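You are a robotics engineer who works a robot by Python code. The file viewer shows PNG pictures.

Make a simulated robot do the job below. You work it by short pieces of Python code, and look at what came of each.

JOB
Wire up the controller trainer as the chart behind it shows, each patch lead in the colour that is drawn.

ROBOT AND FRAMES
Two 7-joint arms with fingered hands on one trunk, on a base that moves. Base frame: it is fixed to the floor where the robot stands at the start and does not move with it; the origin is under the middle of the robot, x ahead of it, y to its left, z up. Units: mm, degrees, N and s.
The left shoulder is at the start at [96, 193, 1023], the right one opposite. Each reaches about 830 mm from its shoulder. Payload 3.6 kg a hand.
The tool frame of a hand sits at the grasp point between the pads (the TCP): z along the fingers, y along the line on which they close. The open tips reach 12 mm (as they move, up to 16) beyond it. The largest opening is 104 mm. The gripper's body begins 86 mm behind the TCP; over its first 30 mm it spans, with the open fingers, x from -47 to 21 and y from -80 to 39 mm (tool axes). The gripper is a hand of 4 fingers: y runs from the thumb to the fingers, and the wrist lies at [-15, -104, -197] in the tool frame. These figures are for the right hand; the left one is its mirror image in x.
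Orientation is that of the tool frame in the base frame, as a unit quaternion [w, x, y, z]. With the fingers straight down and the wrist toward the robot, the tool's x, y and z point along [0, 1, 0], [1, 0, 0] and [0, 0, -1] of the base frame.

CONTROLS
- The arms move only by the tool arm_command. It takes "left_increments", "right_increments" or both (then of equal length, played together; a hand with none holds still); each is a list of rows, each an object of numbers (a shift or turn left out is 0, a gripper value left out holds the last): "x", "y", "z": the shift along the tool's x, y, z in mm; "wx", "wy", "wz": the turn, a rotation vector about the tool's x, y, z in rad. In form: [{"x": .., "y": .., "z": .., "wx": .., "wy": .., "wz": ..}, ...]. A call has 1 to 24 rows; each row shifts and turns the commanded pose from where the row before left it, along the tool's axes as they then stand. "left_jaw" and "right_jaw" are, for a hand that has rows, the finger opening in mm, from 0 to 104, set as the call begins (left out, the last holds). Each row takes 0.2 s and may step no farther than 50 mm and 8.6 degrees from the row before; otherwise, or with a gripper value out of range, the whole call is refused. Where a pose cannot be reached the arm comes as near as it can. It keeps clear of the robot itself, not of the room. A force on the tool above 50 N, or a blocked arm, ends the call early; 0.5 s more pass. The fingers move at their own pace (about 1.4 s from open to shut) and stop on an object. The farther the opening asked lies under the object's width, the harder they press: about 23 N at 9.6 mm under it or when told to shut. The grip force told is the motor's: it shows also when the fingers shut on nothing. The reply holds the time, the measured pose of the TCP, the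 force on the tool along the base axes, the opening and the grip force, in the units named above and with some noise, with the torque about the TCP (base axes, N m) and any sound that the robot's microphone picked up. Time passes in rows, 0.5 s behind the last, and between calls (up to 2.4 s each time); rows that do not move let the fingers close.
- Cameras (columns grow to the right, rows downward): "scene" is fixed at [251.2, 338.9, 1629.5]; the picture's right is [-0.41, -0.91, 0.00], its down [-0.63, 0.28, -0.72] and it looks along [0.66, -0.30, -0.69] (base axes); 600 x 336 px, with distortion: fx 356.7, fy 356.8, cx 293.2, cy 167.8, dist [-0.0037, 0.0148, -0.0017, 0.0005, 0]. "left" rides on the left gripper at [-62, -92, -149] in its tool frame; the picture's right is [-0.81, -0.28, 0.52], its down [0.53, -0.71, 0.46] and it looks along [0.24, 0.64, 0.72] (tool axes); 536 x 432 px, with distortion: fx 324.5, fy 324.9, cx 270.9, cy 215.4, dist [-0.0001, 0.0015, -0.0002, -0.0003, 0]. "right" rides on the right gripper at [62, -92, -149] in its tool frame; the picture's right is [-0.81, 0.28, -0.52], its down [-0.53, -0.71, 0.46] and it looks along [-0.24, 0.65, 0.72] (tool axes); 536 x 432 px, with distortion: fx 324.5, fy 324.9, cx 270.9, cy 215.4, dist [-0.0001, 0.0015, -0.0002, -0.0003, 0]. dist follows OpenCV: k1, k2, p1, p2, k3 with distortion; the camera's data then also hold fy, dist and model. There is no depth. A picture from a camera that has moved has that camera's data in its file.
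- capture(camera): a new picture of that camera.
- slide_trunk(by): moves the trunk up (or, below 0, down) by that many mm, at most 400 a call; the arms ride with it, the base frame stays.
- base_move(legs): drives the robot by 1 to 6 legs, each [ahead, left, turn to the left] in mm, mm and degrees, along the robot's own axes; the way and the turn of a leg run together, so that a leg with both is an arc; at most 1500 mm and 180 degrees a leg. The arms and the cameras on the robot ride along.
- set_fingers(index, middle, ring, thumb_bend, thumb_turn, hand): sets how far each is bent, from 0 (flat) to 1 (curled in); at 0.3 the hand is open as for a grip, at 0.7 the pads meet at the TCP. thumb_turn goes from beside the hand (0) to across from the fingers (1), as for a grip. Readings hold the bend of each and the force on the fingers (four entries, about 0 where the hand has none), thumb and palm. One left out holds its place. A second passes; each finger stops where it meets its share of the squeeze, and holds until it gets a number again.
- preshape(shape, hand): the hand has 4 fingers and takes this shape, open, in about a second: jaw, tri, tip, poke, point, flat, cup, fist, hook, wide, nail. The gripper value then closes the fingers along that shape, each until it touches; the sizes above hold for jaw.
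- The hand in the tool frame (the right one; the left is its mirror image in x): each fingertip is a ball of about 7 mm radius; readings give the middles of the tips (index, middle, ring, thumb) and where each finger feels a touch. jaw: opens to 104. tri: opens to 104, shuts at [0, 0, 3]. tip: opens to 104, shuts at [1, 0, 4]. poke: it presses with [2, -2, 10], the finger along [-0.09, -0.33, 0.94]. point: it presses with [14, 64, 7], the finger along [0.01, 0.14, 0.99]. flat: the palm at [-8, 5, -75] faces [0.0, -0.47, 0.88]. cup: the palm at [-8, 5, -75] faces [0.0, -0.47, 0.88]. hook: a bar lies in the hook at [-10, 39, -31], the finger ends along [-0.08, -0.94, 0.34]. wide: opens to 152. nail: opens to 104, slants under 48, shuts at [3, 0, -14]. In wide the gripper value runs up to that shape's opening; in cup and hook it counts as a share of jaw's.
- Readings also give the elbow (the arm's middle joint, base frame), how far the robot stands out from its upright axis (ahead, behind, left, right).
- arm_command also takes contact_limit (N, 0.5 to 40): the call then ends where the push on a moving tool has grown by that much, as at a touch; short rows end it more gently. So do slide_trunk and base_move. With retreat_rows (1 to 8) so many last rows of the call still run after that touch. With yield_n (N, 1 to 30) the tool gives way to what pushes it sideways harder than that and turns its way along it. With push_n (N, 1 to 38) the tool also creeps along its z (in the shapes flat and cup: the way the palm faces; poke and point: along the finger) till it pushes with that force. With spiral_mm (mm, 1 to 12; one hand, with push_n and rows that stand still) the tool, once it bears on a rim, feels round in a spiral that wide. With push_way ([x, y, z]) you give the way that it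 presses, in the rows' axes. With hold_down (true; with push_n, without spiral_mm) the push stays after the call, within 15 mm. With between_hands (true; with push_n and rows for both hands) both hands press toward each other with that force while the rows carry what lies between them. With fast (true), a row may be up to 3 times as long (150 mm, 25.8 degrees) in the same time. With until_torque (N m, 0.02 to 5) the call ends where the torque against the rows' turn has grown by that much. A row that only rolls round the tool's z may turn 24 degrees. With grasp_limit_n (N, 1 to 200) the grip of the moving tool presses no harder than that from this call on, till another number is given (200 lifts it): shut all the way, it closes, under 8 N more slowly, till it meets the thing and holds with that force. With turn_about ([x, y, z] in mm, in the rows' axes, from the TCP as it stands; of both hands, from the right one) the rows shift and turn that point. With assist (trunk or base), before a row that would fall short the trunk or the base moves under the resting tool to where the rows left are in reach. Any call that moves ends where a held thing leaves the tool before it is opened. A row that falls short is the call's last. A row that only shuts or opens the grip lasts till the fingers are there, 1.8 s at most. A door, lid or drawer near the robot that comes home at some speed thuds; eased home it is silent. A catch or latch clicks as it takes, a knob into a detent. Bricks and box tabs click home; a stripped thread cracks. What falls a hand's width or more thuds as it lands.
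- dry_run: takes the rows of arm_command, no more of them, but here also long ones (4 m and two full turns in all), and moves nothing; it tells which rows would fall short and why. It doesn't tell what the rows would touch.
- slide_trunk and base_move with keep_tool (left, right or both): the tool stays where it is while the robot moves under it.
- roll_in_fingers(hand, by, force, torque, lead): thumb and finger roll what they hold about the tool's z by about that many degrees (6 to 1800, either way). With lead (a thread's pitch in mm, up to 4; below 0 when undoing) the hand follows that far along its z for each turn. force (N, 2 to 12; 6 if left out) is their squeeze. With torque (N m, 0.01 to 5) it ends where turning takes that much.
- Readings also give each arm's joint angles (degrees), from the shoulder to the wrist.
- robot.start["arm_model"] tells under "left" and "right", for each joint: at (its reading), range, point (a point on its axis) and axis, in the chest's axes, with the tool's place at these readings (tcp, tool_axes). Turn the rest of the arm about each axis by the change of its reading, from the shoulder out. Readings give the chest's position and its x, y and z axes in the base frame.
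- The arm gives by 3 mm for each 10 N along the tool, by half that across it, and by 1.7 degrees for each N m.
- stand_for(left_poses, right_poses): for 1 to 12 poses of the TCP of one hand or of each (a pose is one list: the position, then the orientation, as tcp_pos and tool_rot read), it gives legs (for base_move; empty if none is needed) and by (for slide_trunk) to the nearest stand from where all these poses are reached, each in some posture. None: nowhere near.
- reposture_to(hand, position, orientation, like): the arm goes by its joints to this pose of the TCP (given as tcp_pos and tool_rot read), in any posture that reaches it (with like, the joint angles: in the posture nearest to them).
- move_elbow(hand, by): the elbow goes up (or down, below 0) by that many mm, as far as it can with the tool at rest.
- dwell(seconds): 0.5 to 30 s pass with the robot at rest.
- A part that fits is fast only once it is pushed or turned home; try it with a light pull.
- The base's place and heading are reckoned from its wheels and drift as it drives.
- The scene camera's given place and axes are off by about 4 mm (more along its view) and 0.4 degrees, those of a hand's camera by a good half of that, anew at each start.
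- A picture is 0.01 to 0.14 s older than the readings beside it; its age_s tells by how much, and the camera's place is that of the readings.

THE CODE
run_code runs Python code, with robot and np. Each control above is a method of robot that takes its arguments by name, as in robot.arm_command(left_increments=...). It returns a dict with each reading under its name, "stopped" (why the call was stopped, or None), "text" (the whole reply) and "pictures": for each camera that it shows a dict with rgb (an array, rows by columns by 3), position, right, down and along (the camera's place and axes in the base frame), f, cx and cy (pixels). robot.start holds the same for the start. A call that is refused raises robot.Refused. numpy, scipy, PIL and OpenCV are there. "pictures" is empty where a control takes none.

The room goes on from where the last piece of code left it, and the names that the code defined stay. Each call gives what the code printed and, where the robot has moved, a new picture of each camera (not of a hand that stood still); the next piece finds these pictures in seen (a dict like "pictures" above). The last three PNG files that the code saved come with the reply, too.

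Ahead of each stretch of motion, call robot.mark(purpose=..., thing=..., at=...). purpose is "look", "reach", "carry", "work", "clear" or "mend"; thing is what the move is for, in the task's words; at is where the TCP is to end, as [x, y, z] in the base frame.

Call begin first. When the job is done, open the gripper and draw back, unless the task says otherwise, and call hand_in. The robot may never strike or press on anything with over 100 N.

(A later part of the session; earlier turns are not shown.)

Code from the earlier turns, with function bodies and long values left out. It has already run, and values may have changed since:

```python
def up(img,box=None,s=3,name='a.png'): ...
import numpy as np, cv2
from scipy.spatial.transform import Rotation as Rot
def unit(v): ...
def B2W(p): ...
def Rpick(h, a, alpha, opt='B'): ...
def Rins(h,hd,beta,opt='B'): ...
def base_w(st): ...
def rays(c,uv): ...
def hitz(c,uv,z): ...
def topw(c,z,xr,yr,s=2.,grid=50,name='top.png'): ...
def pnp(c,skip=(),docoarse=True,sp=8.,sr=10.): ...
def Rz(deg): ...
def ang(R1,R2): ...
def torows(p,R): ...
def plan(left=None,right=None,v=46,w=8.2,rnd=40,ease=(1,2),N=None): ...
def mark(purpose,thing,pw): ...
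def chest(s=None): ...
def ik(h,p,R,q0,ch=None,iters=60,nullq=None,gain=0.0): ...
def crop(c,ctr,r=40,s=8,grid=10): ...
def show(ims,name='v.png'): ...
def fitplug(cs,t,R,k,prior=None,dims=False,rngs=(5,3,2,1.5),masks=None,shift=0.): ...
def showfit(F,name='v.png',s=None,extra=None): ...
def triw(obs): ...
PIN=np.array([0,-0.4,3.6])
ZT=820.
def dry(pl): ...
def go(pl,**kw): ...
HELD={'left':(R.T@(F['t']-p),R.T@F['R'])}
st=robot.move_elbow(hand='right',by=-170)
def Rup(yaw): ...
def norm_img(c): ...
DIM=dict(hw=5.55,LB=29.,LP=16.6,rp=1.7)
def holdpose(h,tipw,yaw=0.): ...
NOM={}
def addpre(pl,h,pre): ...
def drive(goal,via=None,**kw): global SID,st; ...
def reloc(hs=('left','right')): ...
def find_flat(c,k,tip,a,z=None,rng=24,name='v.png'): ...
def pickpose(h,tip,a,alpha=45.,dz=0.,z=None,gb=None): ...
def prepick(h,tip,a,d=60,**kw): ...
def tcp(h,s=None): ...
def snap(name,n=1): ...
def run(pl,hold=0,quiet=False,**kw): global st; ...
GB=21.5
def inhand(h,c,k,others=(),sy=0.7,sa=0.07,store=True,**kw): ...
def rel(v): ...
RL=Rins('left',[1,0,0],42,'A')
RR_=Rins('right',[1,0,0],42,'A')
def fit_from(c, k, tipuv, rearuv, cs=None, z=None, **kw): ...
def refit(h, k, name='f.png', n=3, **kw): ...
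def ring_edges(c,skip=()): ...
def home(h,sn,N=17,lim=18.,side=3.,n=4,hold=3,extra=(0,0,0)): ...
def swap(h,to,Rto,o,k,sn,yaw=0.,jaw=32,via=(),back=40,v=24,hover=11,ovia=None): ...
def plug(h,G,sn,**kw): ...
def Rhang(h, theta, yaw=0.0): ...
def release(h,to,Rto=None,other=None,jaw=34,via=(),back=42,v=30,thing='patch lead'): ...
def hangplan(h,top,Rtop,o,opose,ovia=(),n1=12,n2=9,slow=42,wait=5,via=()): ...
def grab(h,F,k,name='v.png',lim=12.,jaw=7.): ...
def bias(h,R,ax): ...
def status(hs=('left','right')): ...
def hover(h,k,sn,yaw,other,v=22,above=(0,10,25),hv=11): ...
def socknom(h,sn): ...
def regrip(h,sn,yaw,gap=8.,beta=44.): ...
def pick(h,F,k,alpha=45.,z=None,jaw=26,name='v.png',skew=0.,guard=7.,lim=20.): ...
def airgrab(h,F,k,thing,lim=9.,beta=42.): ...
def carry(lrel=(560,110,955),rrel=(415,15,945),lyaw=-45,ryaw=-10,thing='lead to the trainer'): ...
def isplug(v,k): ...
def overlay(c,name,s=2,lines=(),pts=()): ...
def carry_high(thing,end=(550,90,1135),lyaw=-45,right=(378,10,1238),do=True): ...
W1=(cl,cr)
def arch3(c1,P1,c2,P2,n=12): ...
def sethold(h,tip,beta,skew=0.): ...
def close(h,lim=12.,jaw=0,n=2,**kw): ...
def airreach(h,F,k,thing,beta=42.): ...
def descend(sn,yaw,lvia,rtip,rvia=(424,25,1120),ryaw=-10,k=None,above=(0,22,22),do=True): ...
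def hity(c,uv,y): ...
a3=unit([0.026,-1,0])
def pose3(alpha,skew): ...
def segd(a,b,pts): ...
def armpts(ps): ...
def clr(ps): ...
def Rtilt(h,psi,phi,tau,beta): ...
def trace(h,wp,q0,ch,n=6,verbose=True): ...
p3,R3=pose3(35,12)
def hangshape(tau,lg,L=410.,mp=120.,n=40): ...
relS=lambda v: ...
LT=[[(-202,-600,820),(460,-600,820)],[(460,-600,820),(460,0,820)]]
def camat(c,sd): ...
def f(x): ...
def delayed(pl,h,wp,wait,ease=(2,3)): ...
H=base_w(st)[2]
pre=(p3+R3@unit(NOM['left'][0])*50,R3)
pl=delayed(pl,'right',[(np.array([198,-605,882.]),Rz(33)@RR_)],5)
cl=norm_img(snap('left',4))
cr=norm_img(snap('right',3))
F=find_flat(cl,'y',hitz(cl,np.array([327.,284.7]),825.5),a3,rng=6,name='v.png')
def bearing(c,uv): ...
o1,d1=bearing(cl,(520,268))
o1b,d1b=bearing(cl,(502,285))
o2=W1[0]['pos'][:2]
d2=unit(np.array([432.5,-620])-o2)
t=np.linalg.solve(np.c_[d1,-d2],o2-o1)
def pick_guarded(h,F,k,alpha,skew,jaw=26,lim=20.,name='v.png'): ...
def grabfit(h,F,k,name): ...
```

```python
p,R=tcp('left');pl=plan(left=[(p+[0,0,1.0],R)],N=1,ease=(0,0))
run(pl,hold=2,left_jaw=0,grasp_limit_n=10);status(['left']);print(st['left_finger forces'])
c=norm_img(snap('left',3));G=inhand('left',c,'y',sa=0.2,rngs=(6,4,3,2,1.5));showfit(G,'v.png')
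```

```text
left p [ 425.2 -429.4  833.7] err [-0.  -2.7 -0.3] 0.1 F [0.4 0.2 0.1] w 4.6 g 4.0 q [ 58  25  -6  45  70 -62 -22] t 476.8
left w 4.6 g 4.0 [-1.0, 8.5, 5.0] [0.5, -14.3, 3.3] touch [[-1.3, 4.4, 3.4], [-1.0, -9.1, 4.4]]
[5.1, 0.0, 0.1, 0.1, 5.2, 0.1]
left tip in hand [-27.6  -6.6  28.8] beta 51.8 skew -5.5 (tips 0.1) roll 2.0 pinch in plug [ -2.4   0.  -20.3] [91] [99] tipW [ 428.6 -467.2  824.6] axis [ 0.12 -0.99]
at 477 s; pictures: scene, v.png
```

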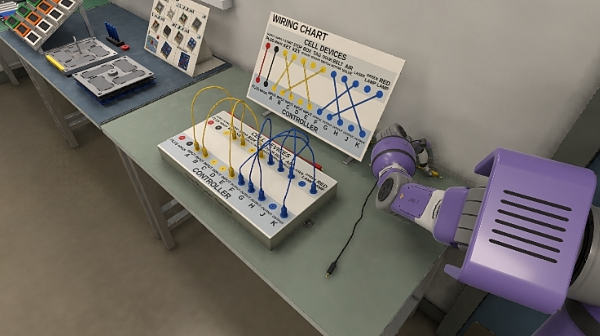

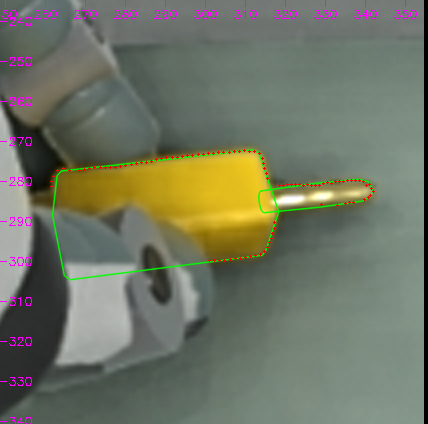

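```python
close('left',20,n=1);status(['left'])
c=norm_img(snap('left',3));G=inhand('left',c,'y',sa=0.2,rngs=(6,4,3,2,1.5));showfit(G,'v.png')
```

```text
close None w 3.5 g 9.1 tips [-3.0, 7.9, 4.7] [0.5, -14.3, 3.3] [0.67, 1.0, 1.0, 0.67, 1.0] [9.0, 0.1, 0.0, 0.0, 9.0, 0.1] t 477.5
left w 3.5 g 9.1 [-3.0, 7.9, 4.7] [0.5, -14.3, 3.3] touch [[-1.9, 3.8, 3.2], [-0.9, -9.0, 3.9]]
left tip in hand [-28.5  -6.9  27. ] beta 53.3 skew -5.5 (tips 3.8) roll 0.3 pinch in plug [ -2.2   0.3 -19.2] [87] [99] tipW [ 428.2 -467.   826.7] axis [ 0.12 -0.99]
at 478 s; pictures: scene, v.png
```

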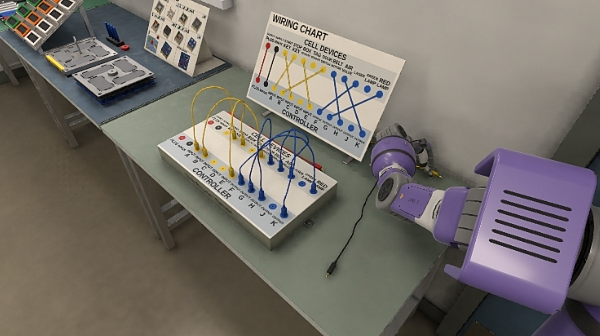

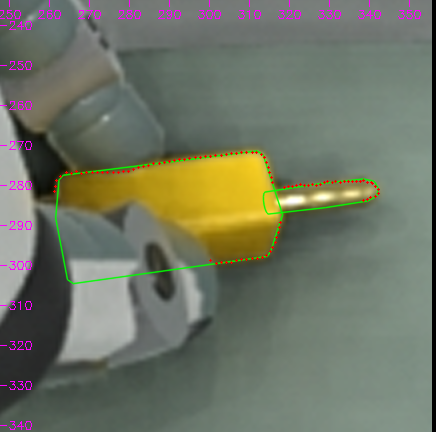

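```python
topw(cl,ZT+2,(330,480),(-300,-100),s=4,grid=20,name='a.png')
up(cl['rgb'].astype('u1'),(0,330,140,432),s=7,name='b.png')
topw(pnp(W1[1],docoarse=False,sp=3,sr=2.5),ZT+2,(230,480),(-300,-100),s=3,grid=20,name='c.png')
```

```text
at 478 s; pictures: a.png, b.png, c.png
```

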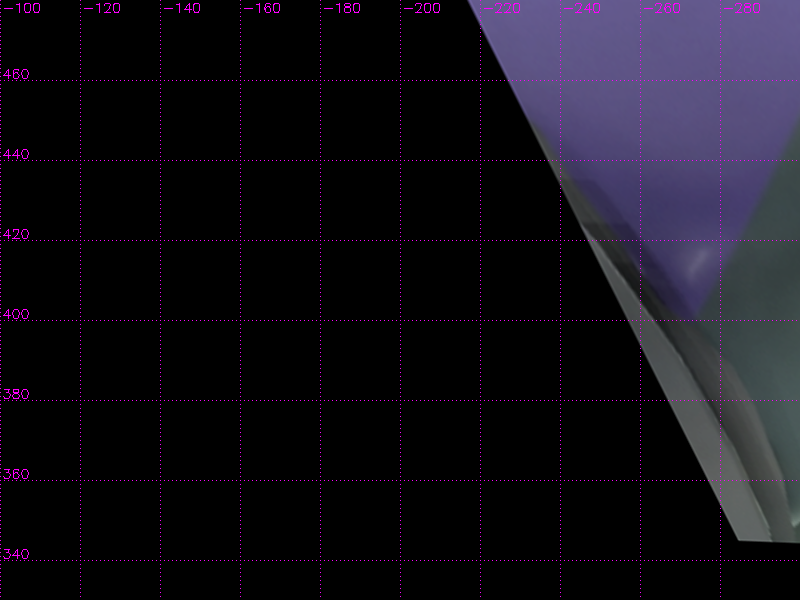

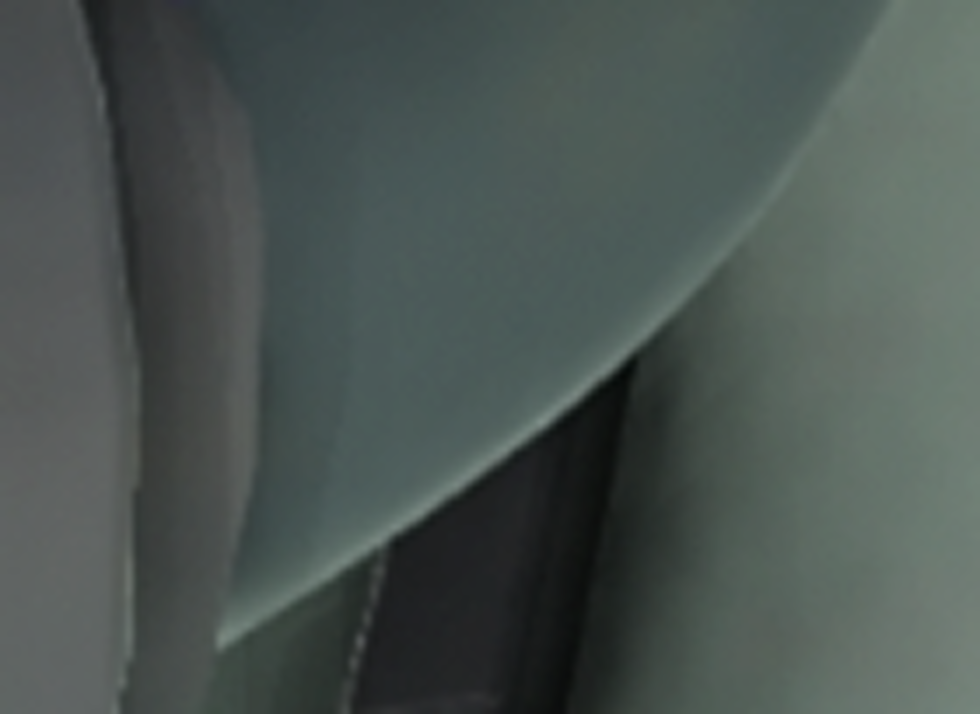

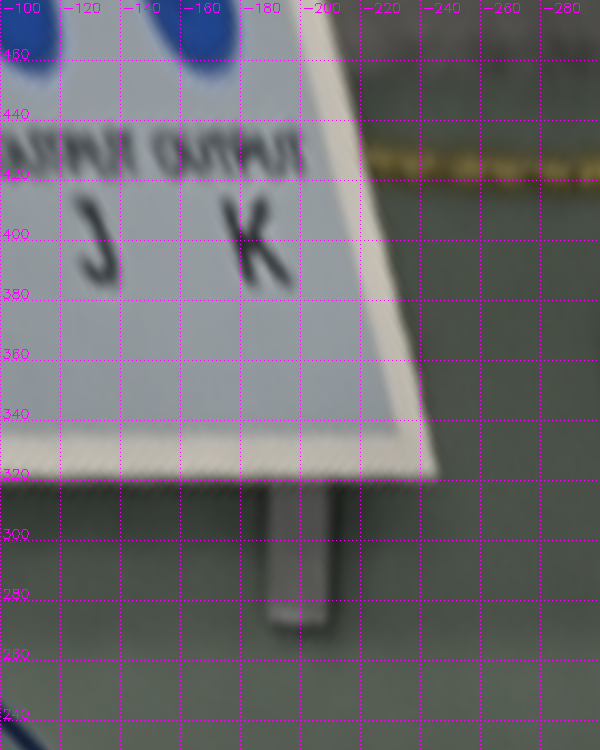

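```python
p,R=tcp('left');top=np.array([416,-485,1270.]);mark('carry','yellow patch lead',top)
pl=plan(left=[(p+[0,-5,40],R),(np.array([424,-485,1080.]),R),(top,R)],v=30,ease=(3,5));print(pl['N'])
go(pl);status(['left']);print(B2W(np.array(st['left_elbow'])).round())
```

```text
19
left p [ 413.5 -489.2 1270.8] err [-2.5 -4.2  0.8] 0.1 F [0.  0.7 0. ] w 3.9 g 8.5 q [  93   32  -12   79   67 -103   30] t 481.7
left w 3.9 g 8.5 [-1.2, 8.4, 4.0] [-1.4, -13.8, 3.5] touch [[-1.5, 3.3, 4.3], [-1.1, -9.5, 4.1]]
[ 119. -443. 1197.]
at 482 s; pictures: scene, left
```

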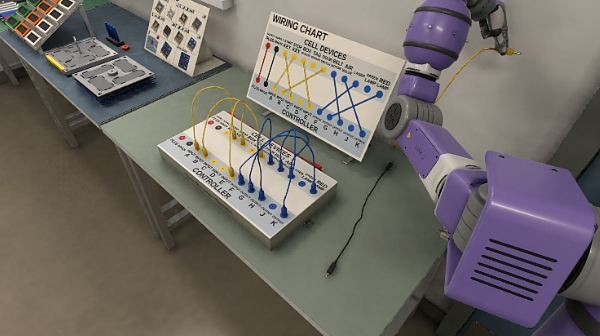

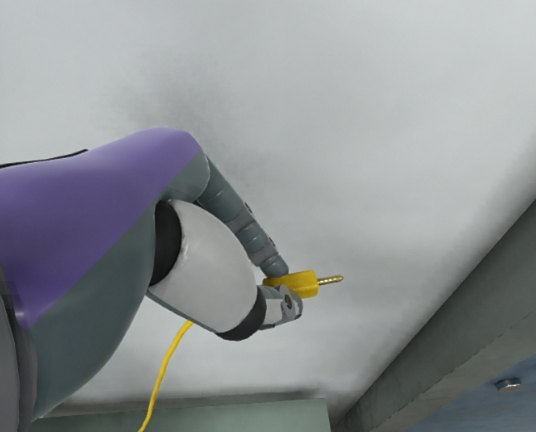

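```python
cs=snap('scene',2);cr=norm_img(snap('right',1))
a=cv2.resize(cs['rgb'][20:200,340:540],None,fx=4,fy=4,interpolation=cv2.INTER_CUBIC);b=cv2.resize(cr['rgb'].astype('u1'),None,fx=1.7,fy=1.7,interpolation=cv2.INTER_CUBIC)
show([a.astype('u1'),b],'v.png');print(hitz(cs,np.array([392.,143.]),825))
```

```text
[ 467.22 -261.53  825.  ]
at 486 s; pictures: v.png
```

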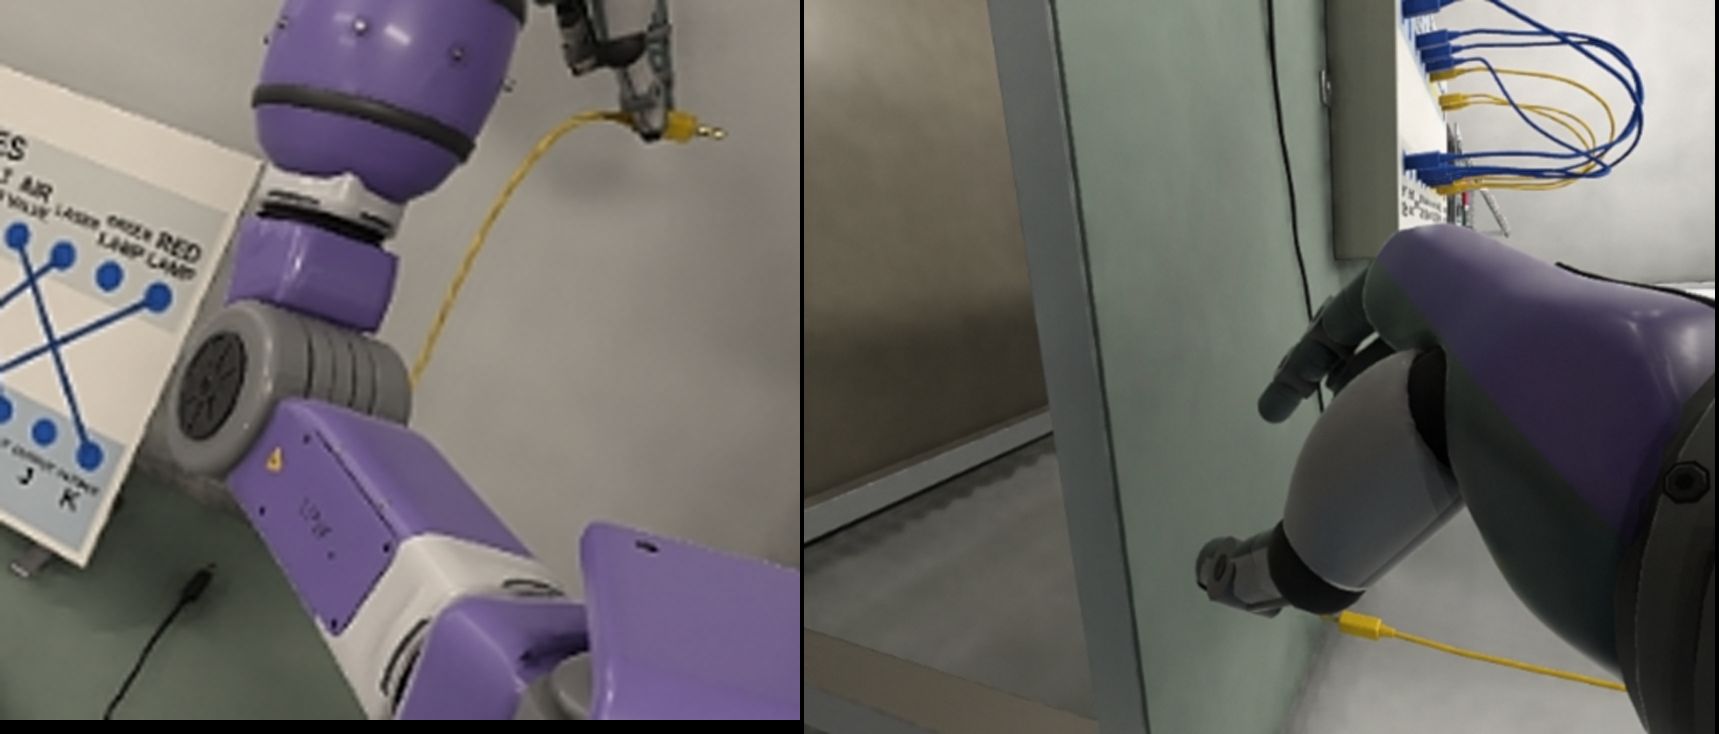

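```python
G=refit('left','y',name='v.png')
def tiltR(h,psi,phi,tau):
    d=np.array([np.cos(np.radians(phi)),np.sin(np.radians(phi)),0]);return Rot.from_rotvec(np.radians(tau)*np.cross([0,0,1.],d)).as_matrix()@holdpose(h,[0,0,0],yaw=psi)[1]
H=base_w(st)[2];q0=np.array(st['left_joint angles'])
wp=[(np.array([330,-480,1262.]),tiltR('left',H+15,H+5,58)),(np.array([238,-452,1243.]),tiltR('left',H-40,H-100,46))]
trace('left',[tcp('left')]+wp,q0,chest())
pl=plan(left=wp,v=20,w=7,rnd=40,ease=(4,6));print(pl['N'],dry(pl))
```

```text
left tip in hand [-30.4  -5.5  25.3] beta 58.4 skew -3.7 (tips -3.5) roll 0.5 pinch in plug [ -3.1   0.4 -19.6] [96] [119] tipW [ 416.9 -526.5 1267.7] axis [ 0.15 -0.99]
left [ 330. -480. 1262.] turn 80 q [ 126   50  -72   72  115 -100  -43] min margin 15 err 0.0 elbow [  49. -407. 1316.] wrist [ 295. -404. 1469.] clr [254. 367.]
left [ 238. -452. 1243.] turn 82 q [ 122   75  -65  107  116 -100 -115] min margin 15 err 0.0 elbow [ -81. -372. 1279.] wrist [ 150. -421. 1446.] clr [208. 367.]
29 True
at 488 s; pictures: scene, v.png
```

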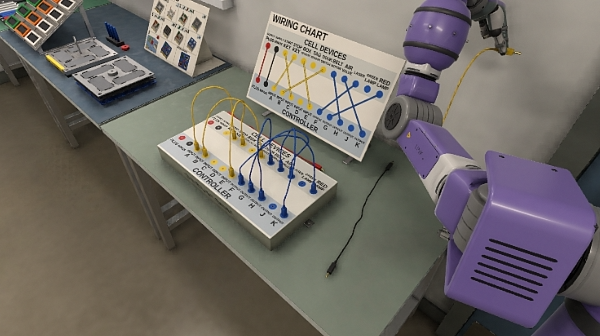

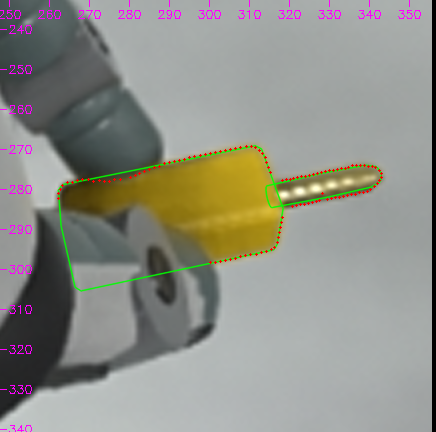

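```python
pl=plan(left=wp,v=24,w=8.2,rnd=40,ease=(3,4),N=24)
mx=max(np.degrees(np.linalg.norm([r.get('wx',0),r.get('wy',0),r.get('wz',0)])) for r in pl['left']);print(mx)
assert mx<8.55
mark('carry','yellow patch lead',wp[-1][0]);go(pl);status(['left'])
```

```text
7.880221451078827
left p [ 238.2 -453.2 1243.1] err [ 0.2 -1.2  0.1] 0.3 F [-0.3 -0.1 -0.6] w 4.4 g 9.4 q [ 108   72  -47  108  113 -104 -113] t 492.8
left w 4.4 g 9.4 [-1.6, 8.3, 4.6] [-1.6, -13.6, 2.7] touch [[-1.5, 4.0, 4.7], [-2.2, -9.0, 4.6]]
at 493 s; pictures: scene, left
```

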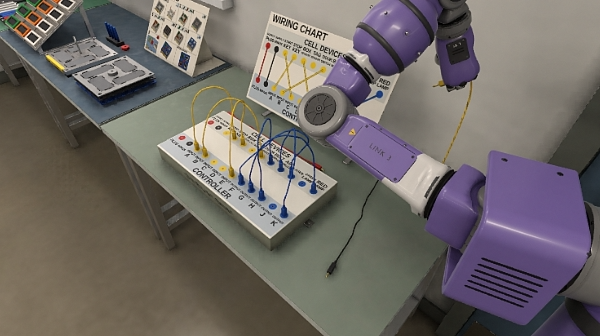

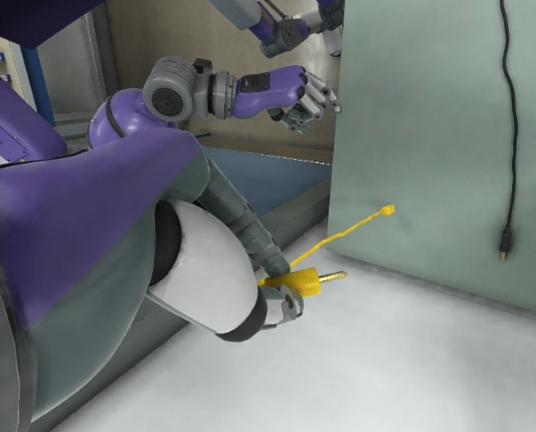

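```python
A=[(snap('left',1),snap('right',1)) for i in range(2)]
show([A[0][0]['rgb'],A[0][1]['rgb'],A[1][1]['rgb']],'v.png')
```

```text
at 498 s; pictures: v.png
```

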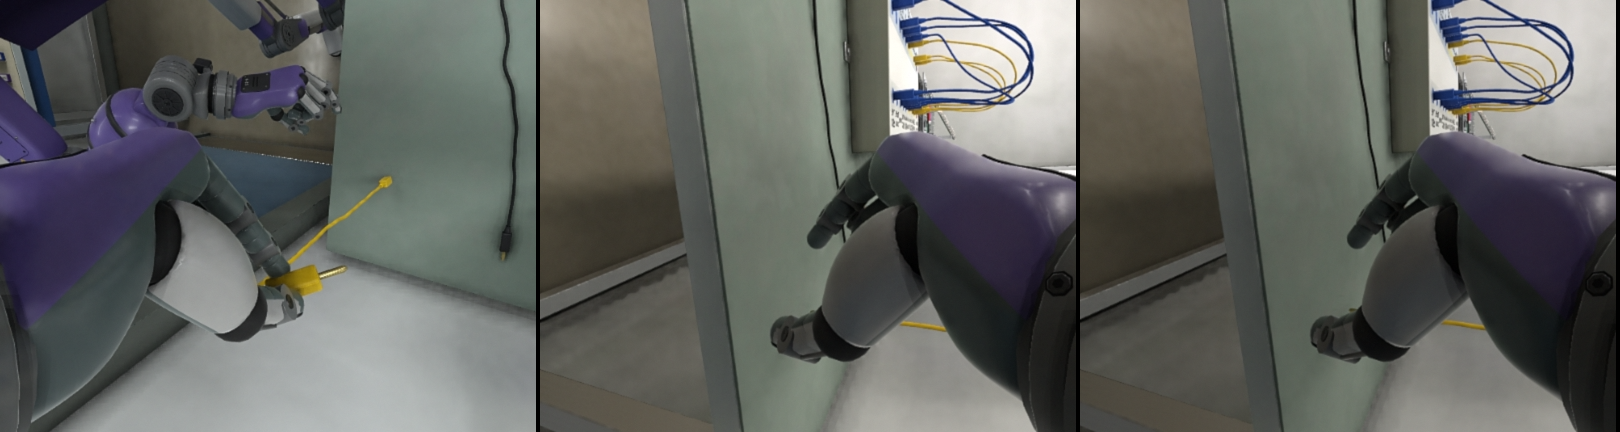

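```python
cl=norm_img(snap('left',1));cr=norm_img(snap('right',1))
G=refit('left','y',name='f.png',n=1)
show([crop(cl,(386,182),r=24,s=10)[0].astype('u1'),crop(cr,(280,312),r=24,s=10)[0].astype('u1')],'v.png')
print(triw([(cl,np.array([388.,181.])),(cr,np.array([270.,311.]))]))
```

```text
left tip in hand [-38.8  -7.1   6.4] beta 91.2 skew -6.3 (tips -6.4) roll 0.0 pinch in plug [ -3.6   0.3 -20.8] [100] [111] tipW [ 223.  -420.5 1225.8] axis [-0.57  0.75]
(array([ 287.74, -491.14,  831.61]), [5.9, 5.9])
at 502 s; pictures: f.png, v.png
```

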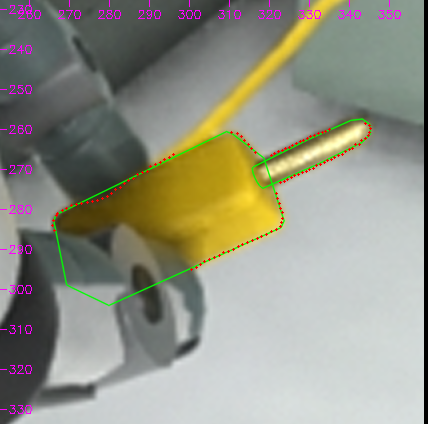

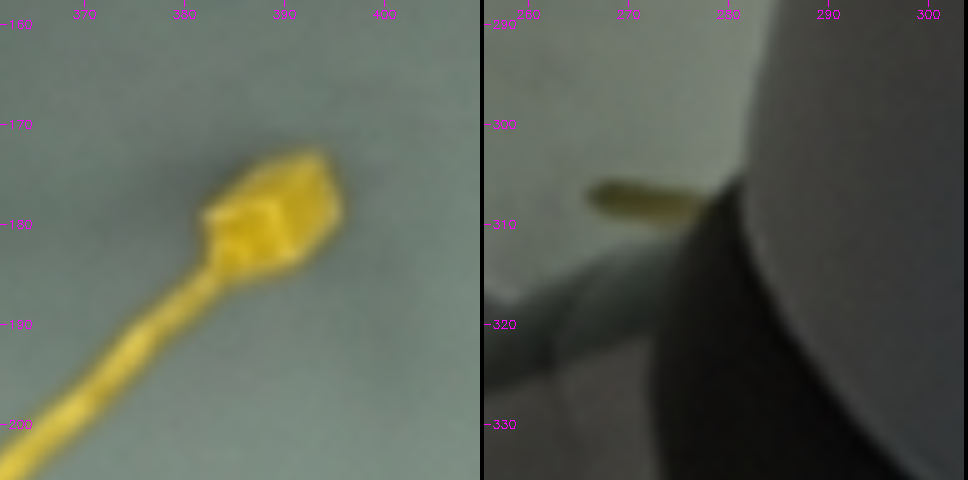

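```python
G=refit('left','y',name='f.png',n=1);cl=G['cs'][0];cr=norm_img(snap('right',1))
show([crop(cl,(386,182),r=24,s=10)[0].astype('u1'),crop(cr,(280,312),r=24,s=10)[0].astype('u1')],'v.png')
```

```text
left tip in hand [-39.1  -6.3   3.3] beta 96.6 skew -5.2 (tips -5.8) roll 0.9 pinch in plug [ -4.    0.2 -20.9] [103] [119] tipW [ 220.3 -421.4 1227.4] axis [-0.64  0.71]
at 506 s; pictures: f.png, v.png
```

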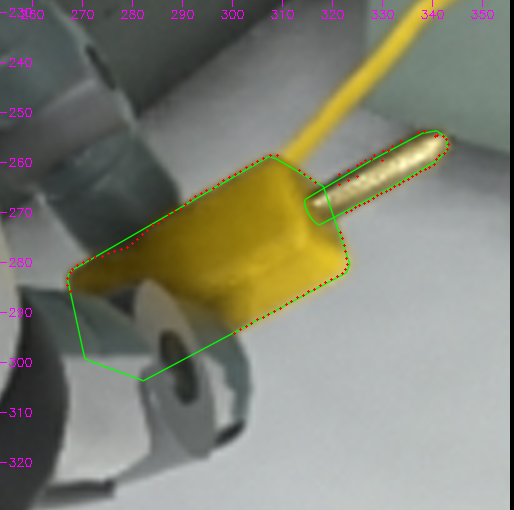

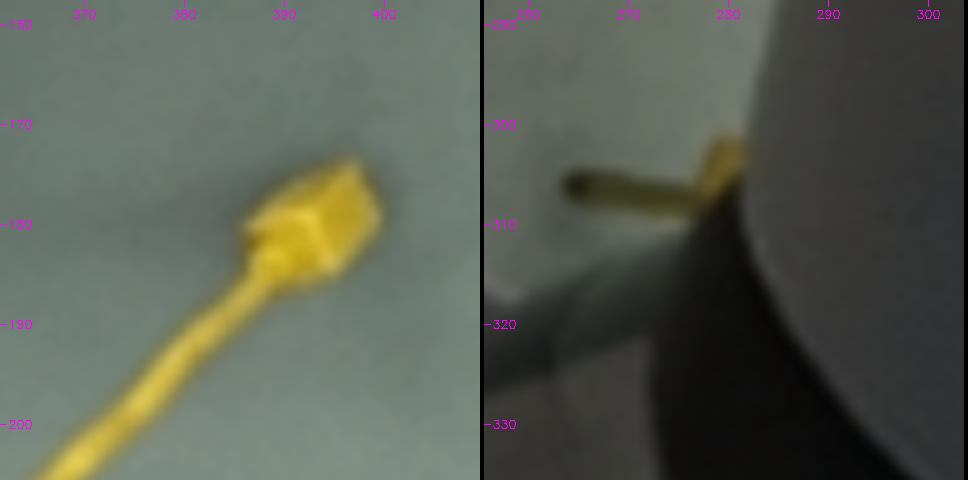

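```python
from scipy.spatial.transform import Slerp
p,R=tcp('left');okp=None
for yawf,xe in[(0,-72),(12,-66),(25,-55)]:
    Rf=Rz(yawf)@Rins('left',[1,0,0],12,'A');sl=Slerp([0,1],Rot.from_matrix([R,Rf]));Q=lambda u:sl(u).as_matrix()
    wp=[(np.array([335,-466,1252.]),Q(0.08)),(np.array([200,-482,1165.]),Q(0.45)),(np.array([50,-500,1020.]),Q(0.8)),(np.array([xe+22,-512,900.]),Rf),(np.array([xe,-515,837.]),Rf)]
    pl=plan(left=wp,v=40,w=8,rnd=22,ease=(2,5),N=24)
    if dry(pl): okp=pl;break
print(yawf,okp is not None,ang(R,Rf))
q=np.array(st['left_joint angles']);cm=999
for pp,RRr in zip(*okp['left_path']):
    q,e,m,ps=ik('left',pp,RRr,q,chest(),gain=0.0);cm=min(cm,clr(ps)[0])
print('clearance',cm,q.round(),ps[3].round())
assert cm>15
mark('mend','yellow patch lead',wp[-1][0]);run(okp);status(['left'])
```

```text
0 True 52.485979115171624
clearance 130.6197522086667 [  77.  110. -118.  121.  126.  -40. -144.] [-250. -422. 1279.]
left p [ -71.2 -515.5  836.1] err [ 0.8 -0.5 -0.9] 0.2 F [-0.4 -0.1  1.4] w 4.4 g 8.7 q [  78  110 -119  121  126  -40 -144] t 514.5
left w 4.4 g 8.7 [-0.7, 7.0, 4.2] [-3.0, -15.4, 3.0] touch [[-2.6, 3.6, 3.7], [-2.6, -8.3, 4.6]]
at 515 s; pictures: scene, left
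```

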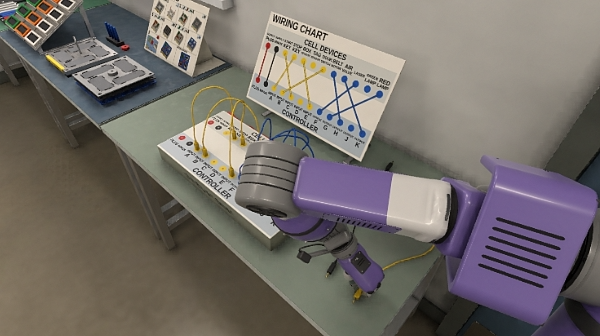

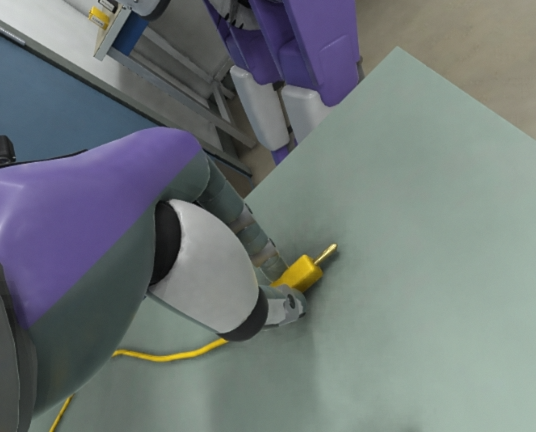

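```python
p,R=tcp('left');H=base_w(st)[2]
lw=[(p+[0,0,45],R),(np.array([20,-560,910.]),Rz(H-22)@Rins('left',[1,0,0],28,'A')),(rel([300,180,900]),Rz(H-30)@RL)]
pl=plan(left=lw,right=[(rel([395,-50,945]),Rz(H)@RR_)],v=30,rnd=25,ease=(1,2))
assert dry(pl)
mark('clear','yellow patch lead',lw[-1][0]);run(addpre(pl,'left',[dict(x=0.)]*2),left_jaw=30,right_jaw=32)
print(B2W(np.array(st['left_elbow'])).round(),B2W(np.array(st['right_elbow'])).round(),st['stands out'])
```

```text
left p [ 158.9 -611.9  900.7] err [-1.   0.3  0.7] 0.1 F [-0.8  0.1  0.5] w 32.3 g 0.1 q [  87   88 -111  130  128  -23 -142] t 520.4
right p [ 325.  -796.3  946. ] err [-0.3  1.8  1. ] 0.4 F [-1.   0.6 -0.2] w 29.0 g 0.0 q [  94   54 -108  138   11  -44   11] t 520.4
[-153. -380. 1222.] [  306. -1208.  1179.] [411.0, 260.0, 570.0, 497.0]
at 520 s; pictures: scene, right, left
```

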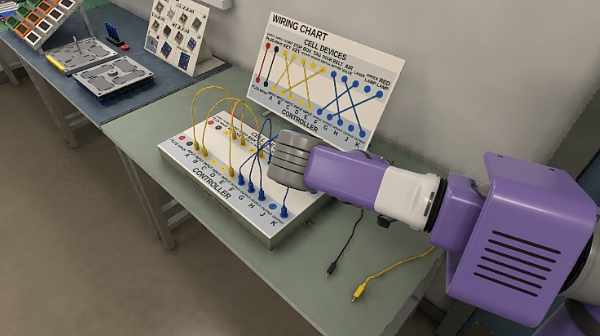

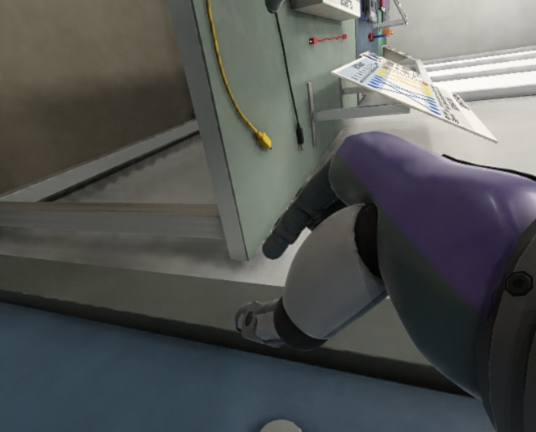

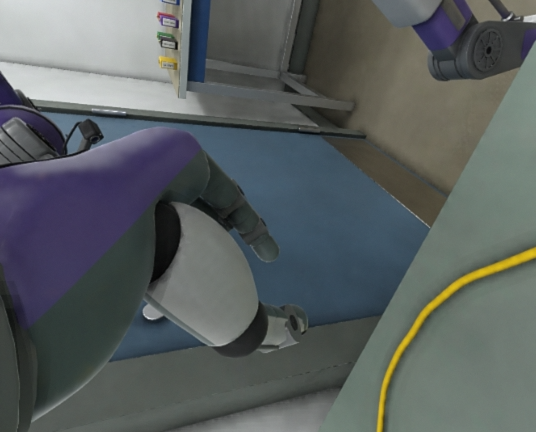

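```python
cs=snap('scene',3);tipY=hitz(cs,np.array([352.3,301.]),825.5);print(tipY)
tg=prepick('right',[-108,-512,825.5],[-1,0,0],d=42,alpha=47)
mark('reach','yellow patch lead',tg[0])
drive([-464,-480,0],via=[[-370,-875,10],[-500,-670,0]]);reloc()
print(tcp('left')[0].round(1),tcp('right')[0].round(1))
```

```text
[-103.89 -511.62  825.5 ]
drive None [-469.1 -473.7   -0.2] t 526.6 []
no rings
left None
right (5, array([ 4.9, -6.1,  1.2,  0.2,  0.7, -3.5]), np.float64(0.4))
{15: array([1020.77,  130.33,  -72.63])} chi [1.6]
base [-463.3 -478.4   -0.4]
[-165.4 -296.2  900.4] [ -70.1 -526.5  946.8]
at 527 s; pictures: scene, right, left
```

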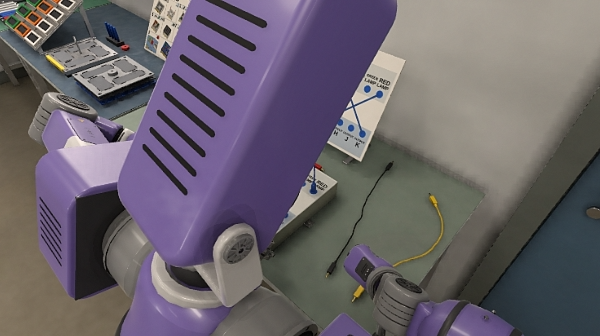

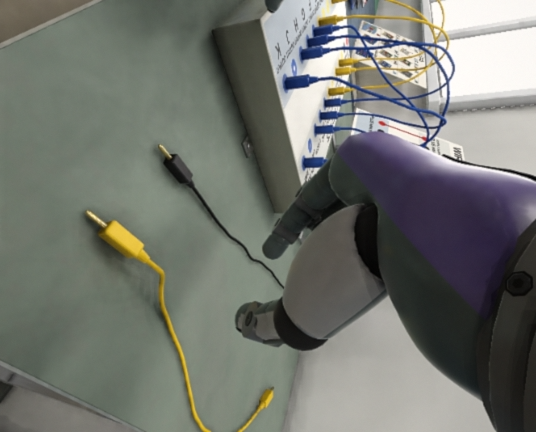

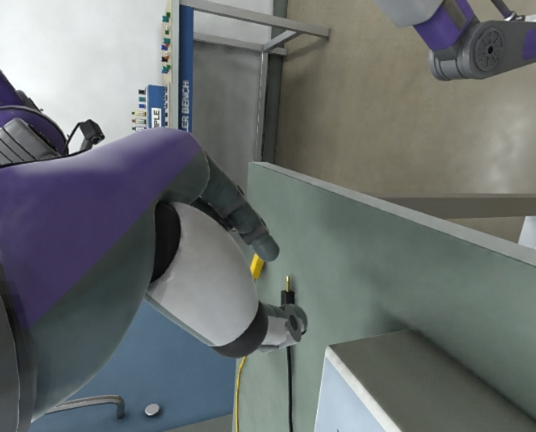

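```python
cr=norm_img(snap('right',4));t0=hitz(cr,np.array([86.5,211.]),825.5);t1=hitz(cr,np.array([148.,259.]),825.5);print(t0,t1)
F=find_flat(cr,'y',t0,np.r_[unit((t0-t1)[:2]),0],rng=10,name='f.png')
Ff=fitplug([cr],F['t'],F['R'],'y',prior=lambda t,R:np.array([(t[2]-825.5)/3,R[2,2]/0.3,R[2,1]/0.6]),rngs=(4,3,2,1.5));print(Ff['tip'].round(1),Ff['t'].round(1),Ff['R'].round(2),Ff['n'],Ff['nall']);showfit(Ff,'g.png')
```

```text
[-107.78 -513.25  825.5 ] [ -40.84 -501.32  825.5 ]
score 1.00 tip [-105.9 -513.2  825.6] dir -171.0 [63] [69]
[-108.4 -513.8  825.8] [ -92.2 -512.6  829.3] [[-0.21 -0.06 -0.98]
 [ 0.05  1.   -0.07]
 [ 0.98 -0.07 -0.21]] [83] [86]
at 527 s; pictures: f.png, g.png
```

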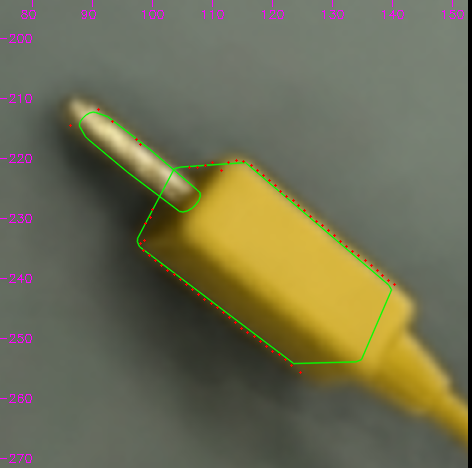

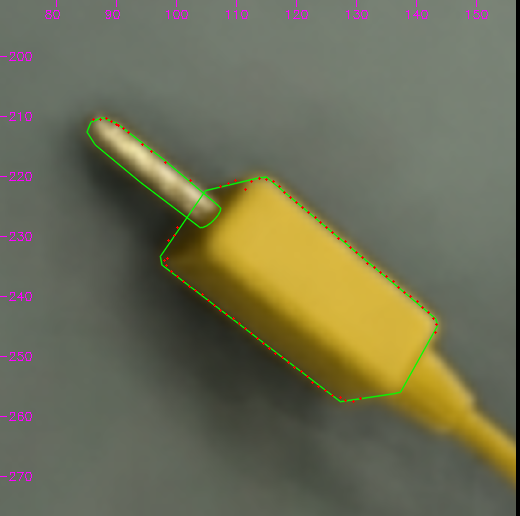

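```python
def fit_rest(cs_,F,k,name='v.png',**kw):
    # plug resting on its front bottom edge
    G=fitplug(cs_,F['t'],F['R'],k,prior=lambda t,R:np.array([(t[2]-825.6)/0.5,(R[2,2]+0.2)/0.12,R[2,1]/0.15]),rngs=(4,3,2,1.5),**kw)
    print('tip',G['tip'].round(1),'t',G['t'].round(1),'axis',G['R'][:,2].round(3),'roll %.2f'%G['R'][2,1],G['n'],G['nall']);showfit(G,name);return G
F=fit_rest([cr],Ff,'y','f.png')
a=unit(np.r_[F['R'][:2,2],0]);tg=prepick('right',F['tip'],a,d=42,alpha=37);print(tg[0].round(1))
pk=pickpose('right',F['tip'],a,37);mark('reach','yellow patch lead',pk[0])
pl=plan(right=[(tg[0]+[5,-2,55],Rhang('right',42,yaw=3)),tg],v=30,ease=(1,3))
go(pl,right_jaw=26,hold=1)
c=norm_img(snap('right',3));F2=fit_rest([c],F,'y','v.png')
```

```text
tip [-106.2 -511.6  821.8] t [ -90.1 -510.8  825.8] axis [-0.97 -0.05 -0.24] roll -0.12 [81] [86]
[ -55.8 -529.3  867.2]
right p [ -55.6 -528.5  868.7] err [0.3 0.8 1.5] 0.6 F [ 1.3  0.4 -0.6] w 24.3 g 0.1 q [  94   23 -107   60  142  -74  -62] t 529.3
tip [-107.2 -510.   820.8] t [ -91.6 -510.3  826.3] axis [-0.94  0.02 -0.33] roll -0.10 [76] [82]
at 529 s; pictures: scene, right, f.png, v.png
```

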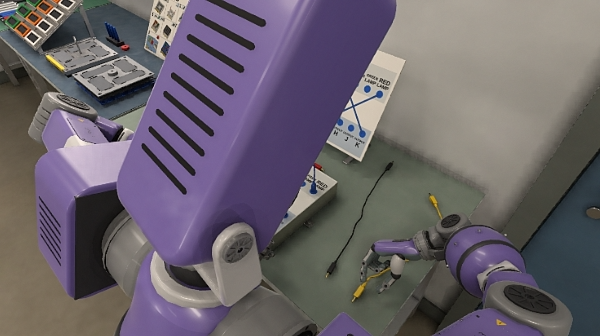

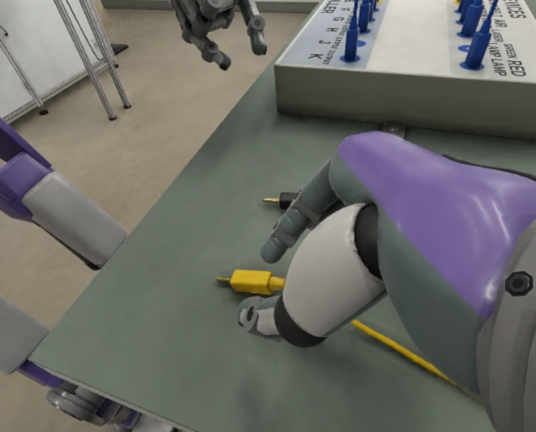

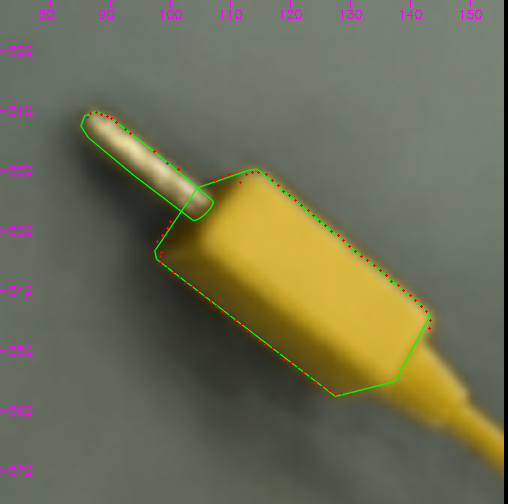

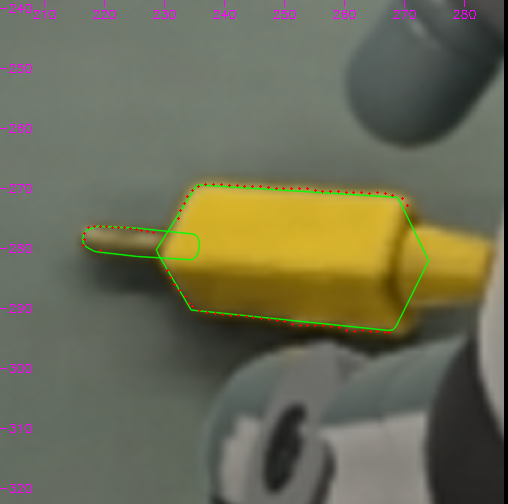

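```python
F3=fitplug([c,cr],F2['t'],F2['R'],'y',prior=lambda t,R:np.array([((t+DIM['LP']*R[:,2])[2]-821.6)/0.5,min(0,t[2]-825.3)/0.3]),rngs=(4,3,2,1.5),shift=1.5)
print(F3['tip'].round(1),F3['t'].round(1),F3['R'].round(2),F3['n'],F3['nall']);showfit(F3,'v.png')
g=F3['t']-GB*F3['R'][:,2];print('pinch point',g.round(1))
```

```text
[-106.4 -512.3  822. ] [ -90.4 -511.7  826.3] [[-0.26 -0.01 -0.96]
 [ 0.08  1.   -0.04]
 [ 0.96 -0.09 -0.26]] [73, 83] [87, 85]
pinch point [ -69.7 -510.9  832. ]
at 529 s; pictures: v.png
```

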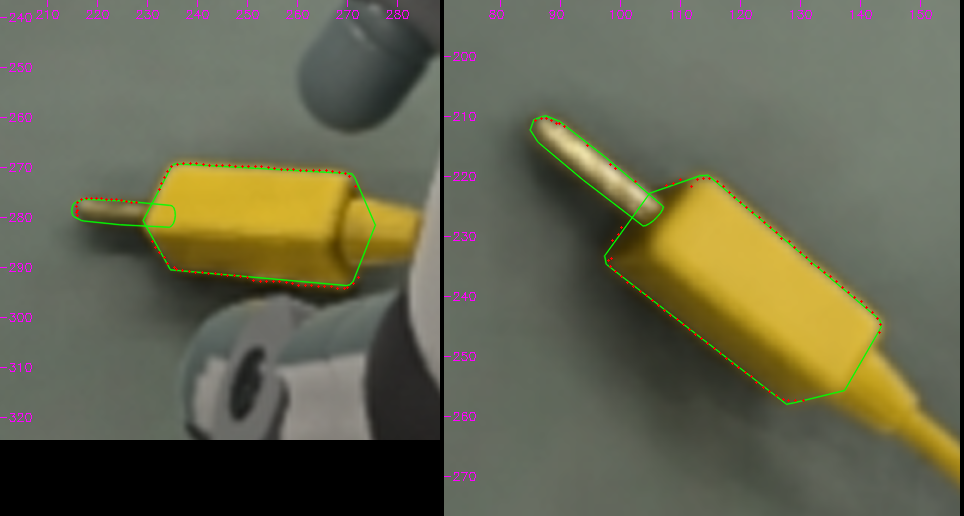

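```python
a=unit(np.r_[F3['R'][:2,2],0]);R=Rpick('right',a,35,'A');p_g=g+[0.5,0,0.3]-R@PIN
go(plan(right=[(p_g+[0,0,14],R),(p_g,R)],v=14,rnd=8,ease=(0,3)),hold=1)
snap('right');close('right',20);G=grabfit('right',F3,'y','v.png');status(['right'])
```

```text
right p [ -65.3 -510.4  832.4] err [ 1.8 -0.  -2.8] 0.4 F [-0.4 -0.3 -0.2] w 24.2 g 0.1 q [  90   21 -107   60  138  -68  -62] t 530.8
close None w 5.5 g 8.5 tips [1.5, 6.4, 3.1] [-0.4, -14.3, 3.0] [0.68, 0.94, 0.96, 0.65, 1.0] [11.0, 0.0, 0.1, 0.0, 11.2, 0.1] t 531.9
right tip in hand [28.3 -4.6 31.4] beta 37.7 skew -2.3 (tips 1.2) roll 3.8 pinch in plug [  4.6  -0.6 -22.8] [83] [86] tipW [-106.1 -517.9  823.7] axis [-0.95 -0.08]
right w 5.5 g 8.5 [1.5, 6.4, 3.1] [-0.4, -14.3, 3.0] touch [[0.9, 2.9, 4.1], [-0.4, -9.7, 2.7]]
at 532 s; pictures: scene, right, v.png
```

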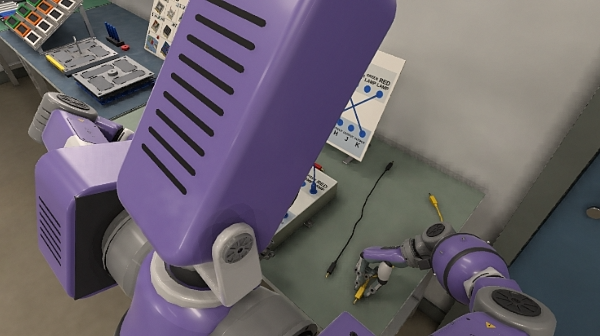

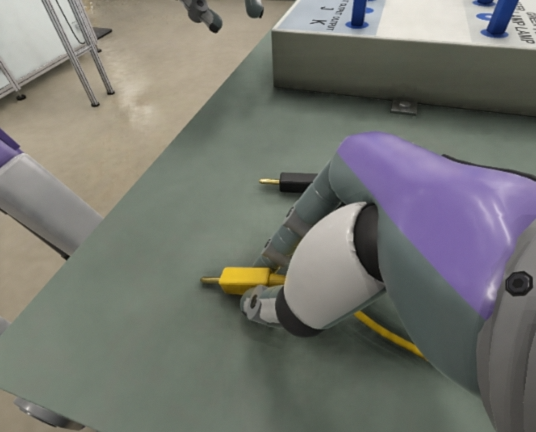

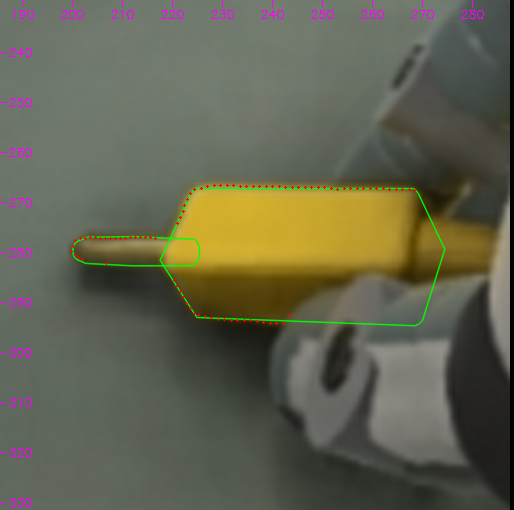

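```python
top=np.array([-112,-505,1240.]);mark('carry','yellow patch lead',top)
pl=hangplan('right',top,Rpick('right',[-1,0,0],46,'A'),'left',(np.array([-92,-468,872.]),RL),n1=13)
go(pl,left_jaw=48);status()
```

```text
max row cost 0.81
left p [ -93.8 -468.1  873.8] err [-1.8 -0.1  1.8] 0.3 F [ 0.3 -0.2  0.2] w 47.8 g 0.0 q [ 49  45 -75 130   7 -48 -14] t 536.8
right p [-112.3 -506.5 1240.5] err [-0.3 -1.5  0.5] 0.5 F [-0.2 -0.3 -0.6] w 6.9 g 8.5 q [115  33 -76  87 148 -90 -10] t 536.8
left w 47.8 g 0.0 [-0.1, 30.9, 4.5] [0.2, -32.3, 3.0] touch None
right w 6.9 g 8.5 [1.8, 8.5, 3.5] [1.2, -13.0, 3.1] touch [[0.6, 4.1, 3.4], [1.1, -7.3, 2.0]]
at 537 s; pictures: scene, right, left
```

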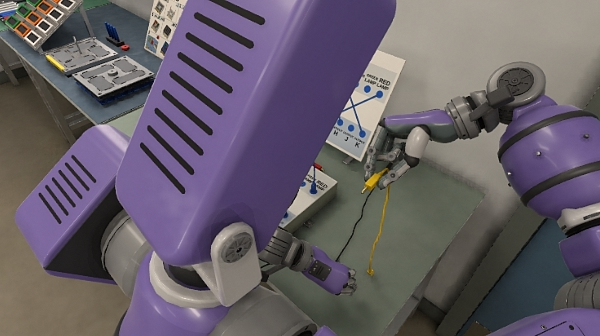

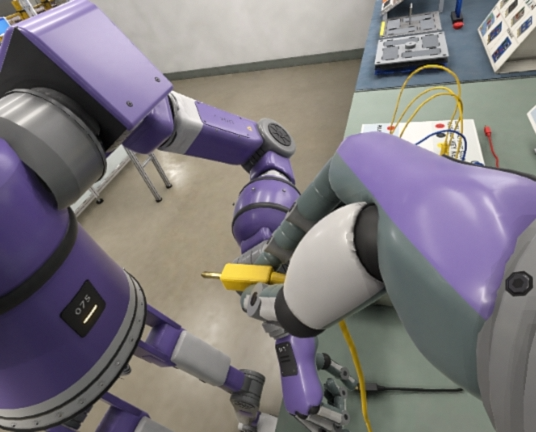

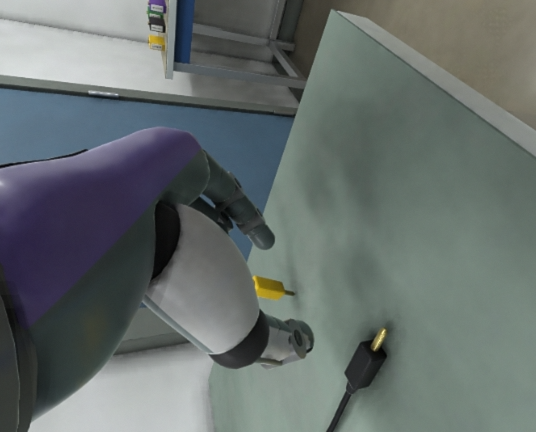

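```python
Gr=refit('right','y',name='g.png',n=2)
cl=norm_img(snap('left',3));cs=snap('scene',3)
F=fit_from(cl,'y',np.array([294.7,293.7]),np.array([245.,283.]),cs=cs)
```

```text
right tip in hand [30.4 -2.9 28.4] beta 42.8 skew -2.1 (tips -0.2) roll 1.7 pinch in plug [  4.1  -0.6 -21.5] [65] [67] tipW [-155.4 -509.2 1240.7] axis [-1.   -0.04]
tip [  -9.2 -503.7  821.1] axis [0.36 0.1 ] yaw -2 [63] [64] 54.5
tip [  -9.2 -503.8  821.3] axis [0.37 0.09] yaw -2 [62] [64] 52.3
tip [  -9.3 -503.6  820.9] axis [0.35 0.11] yaw -0 [63] [64] 54.4
at 538 s; pictures: g.png, v.png
```

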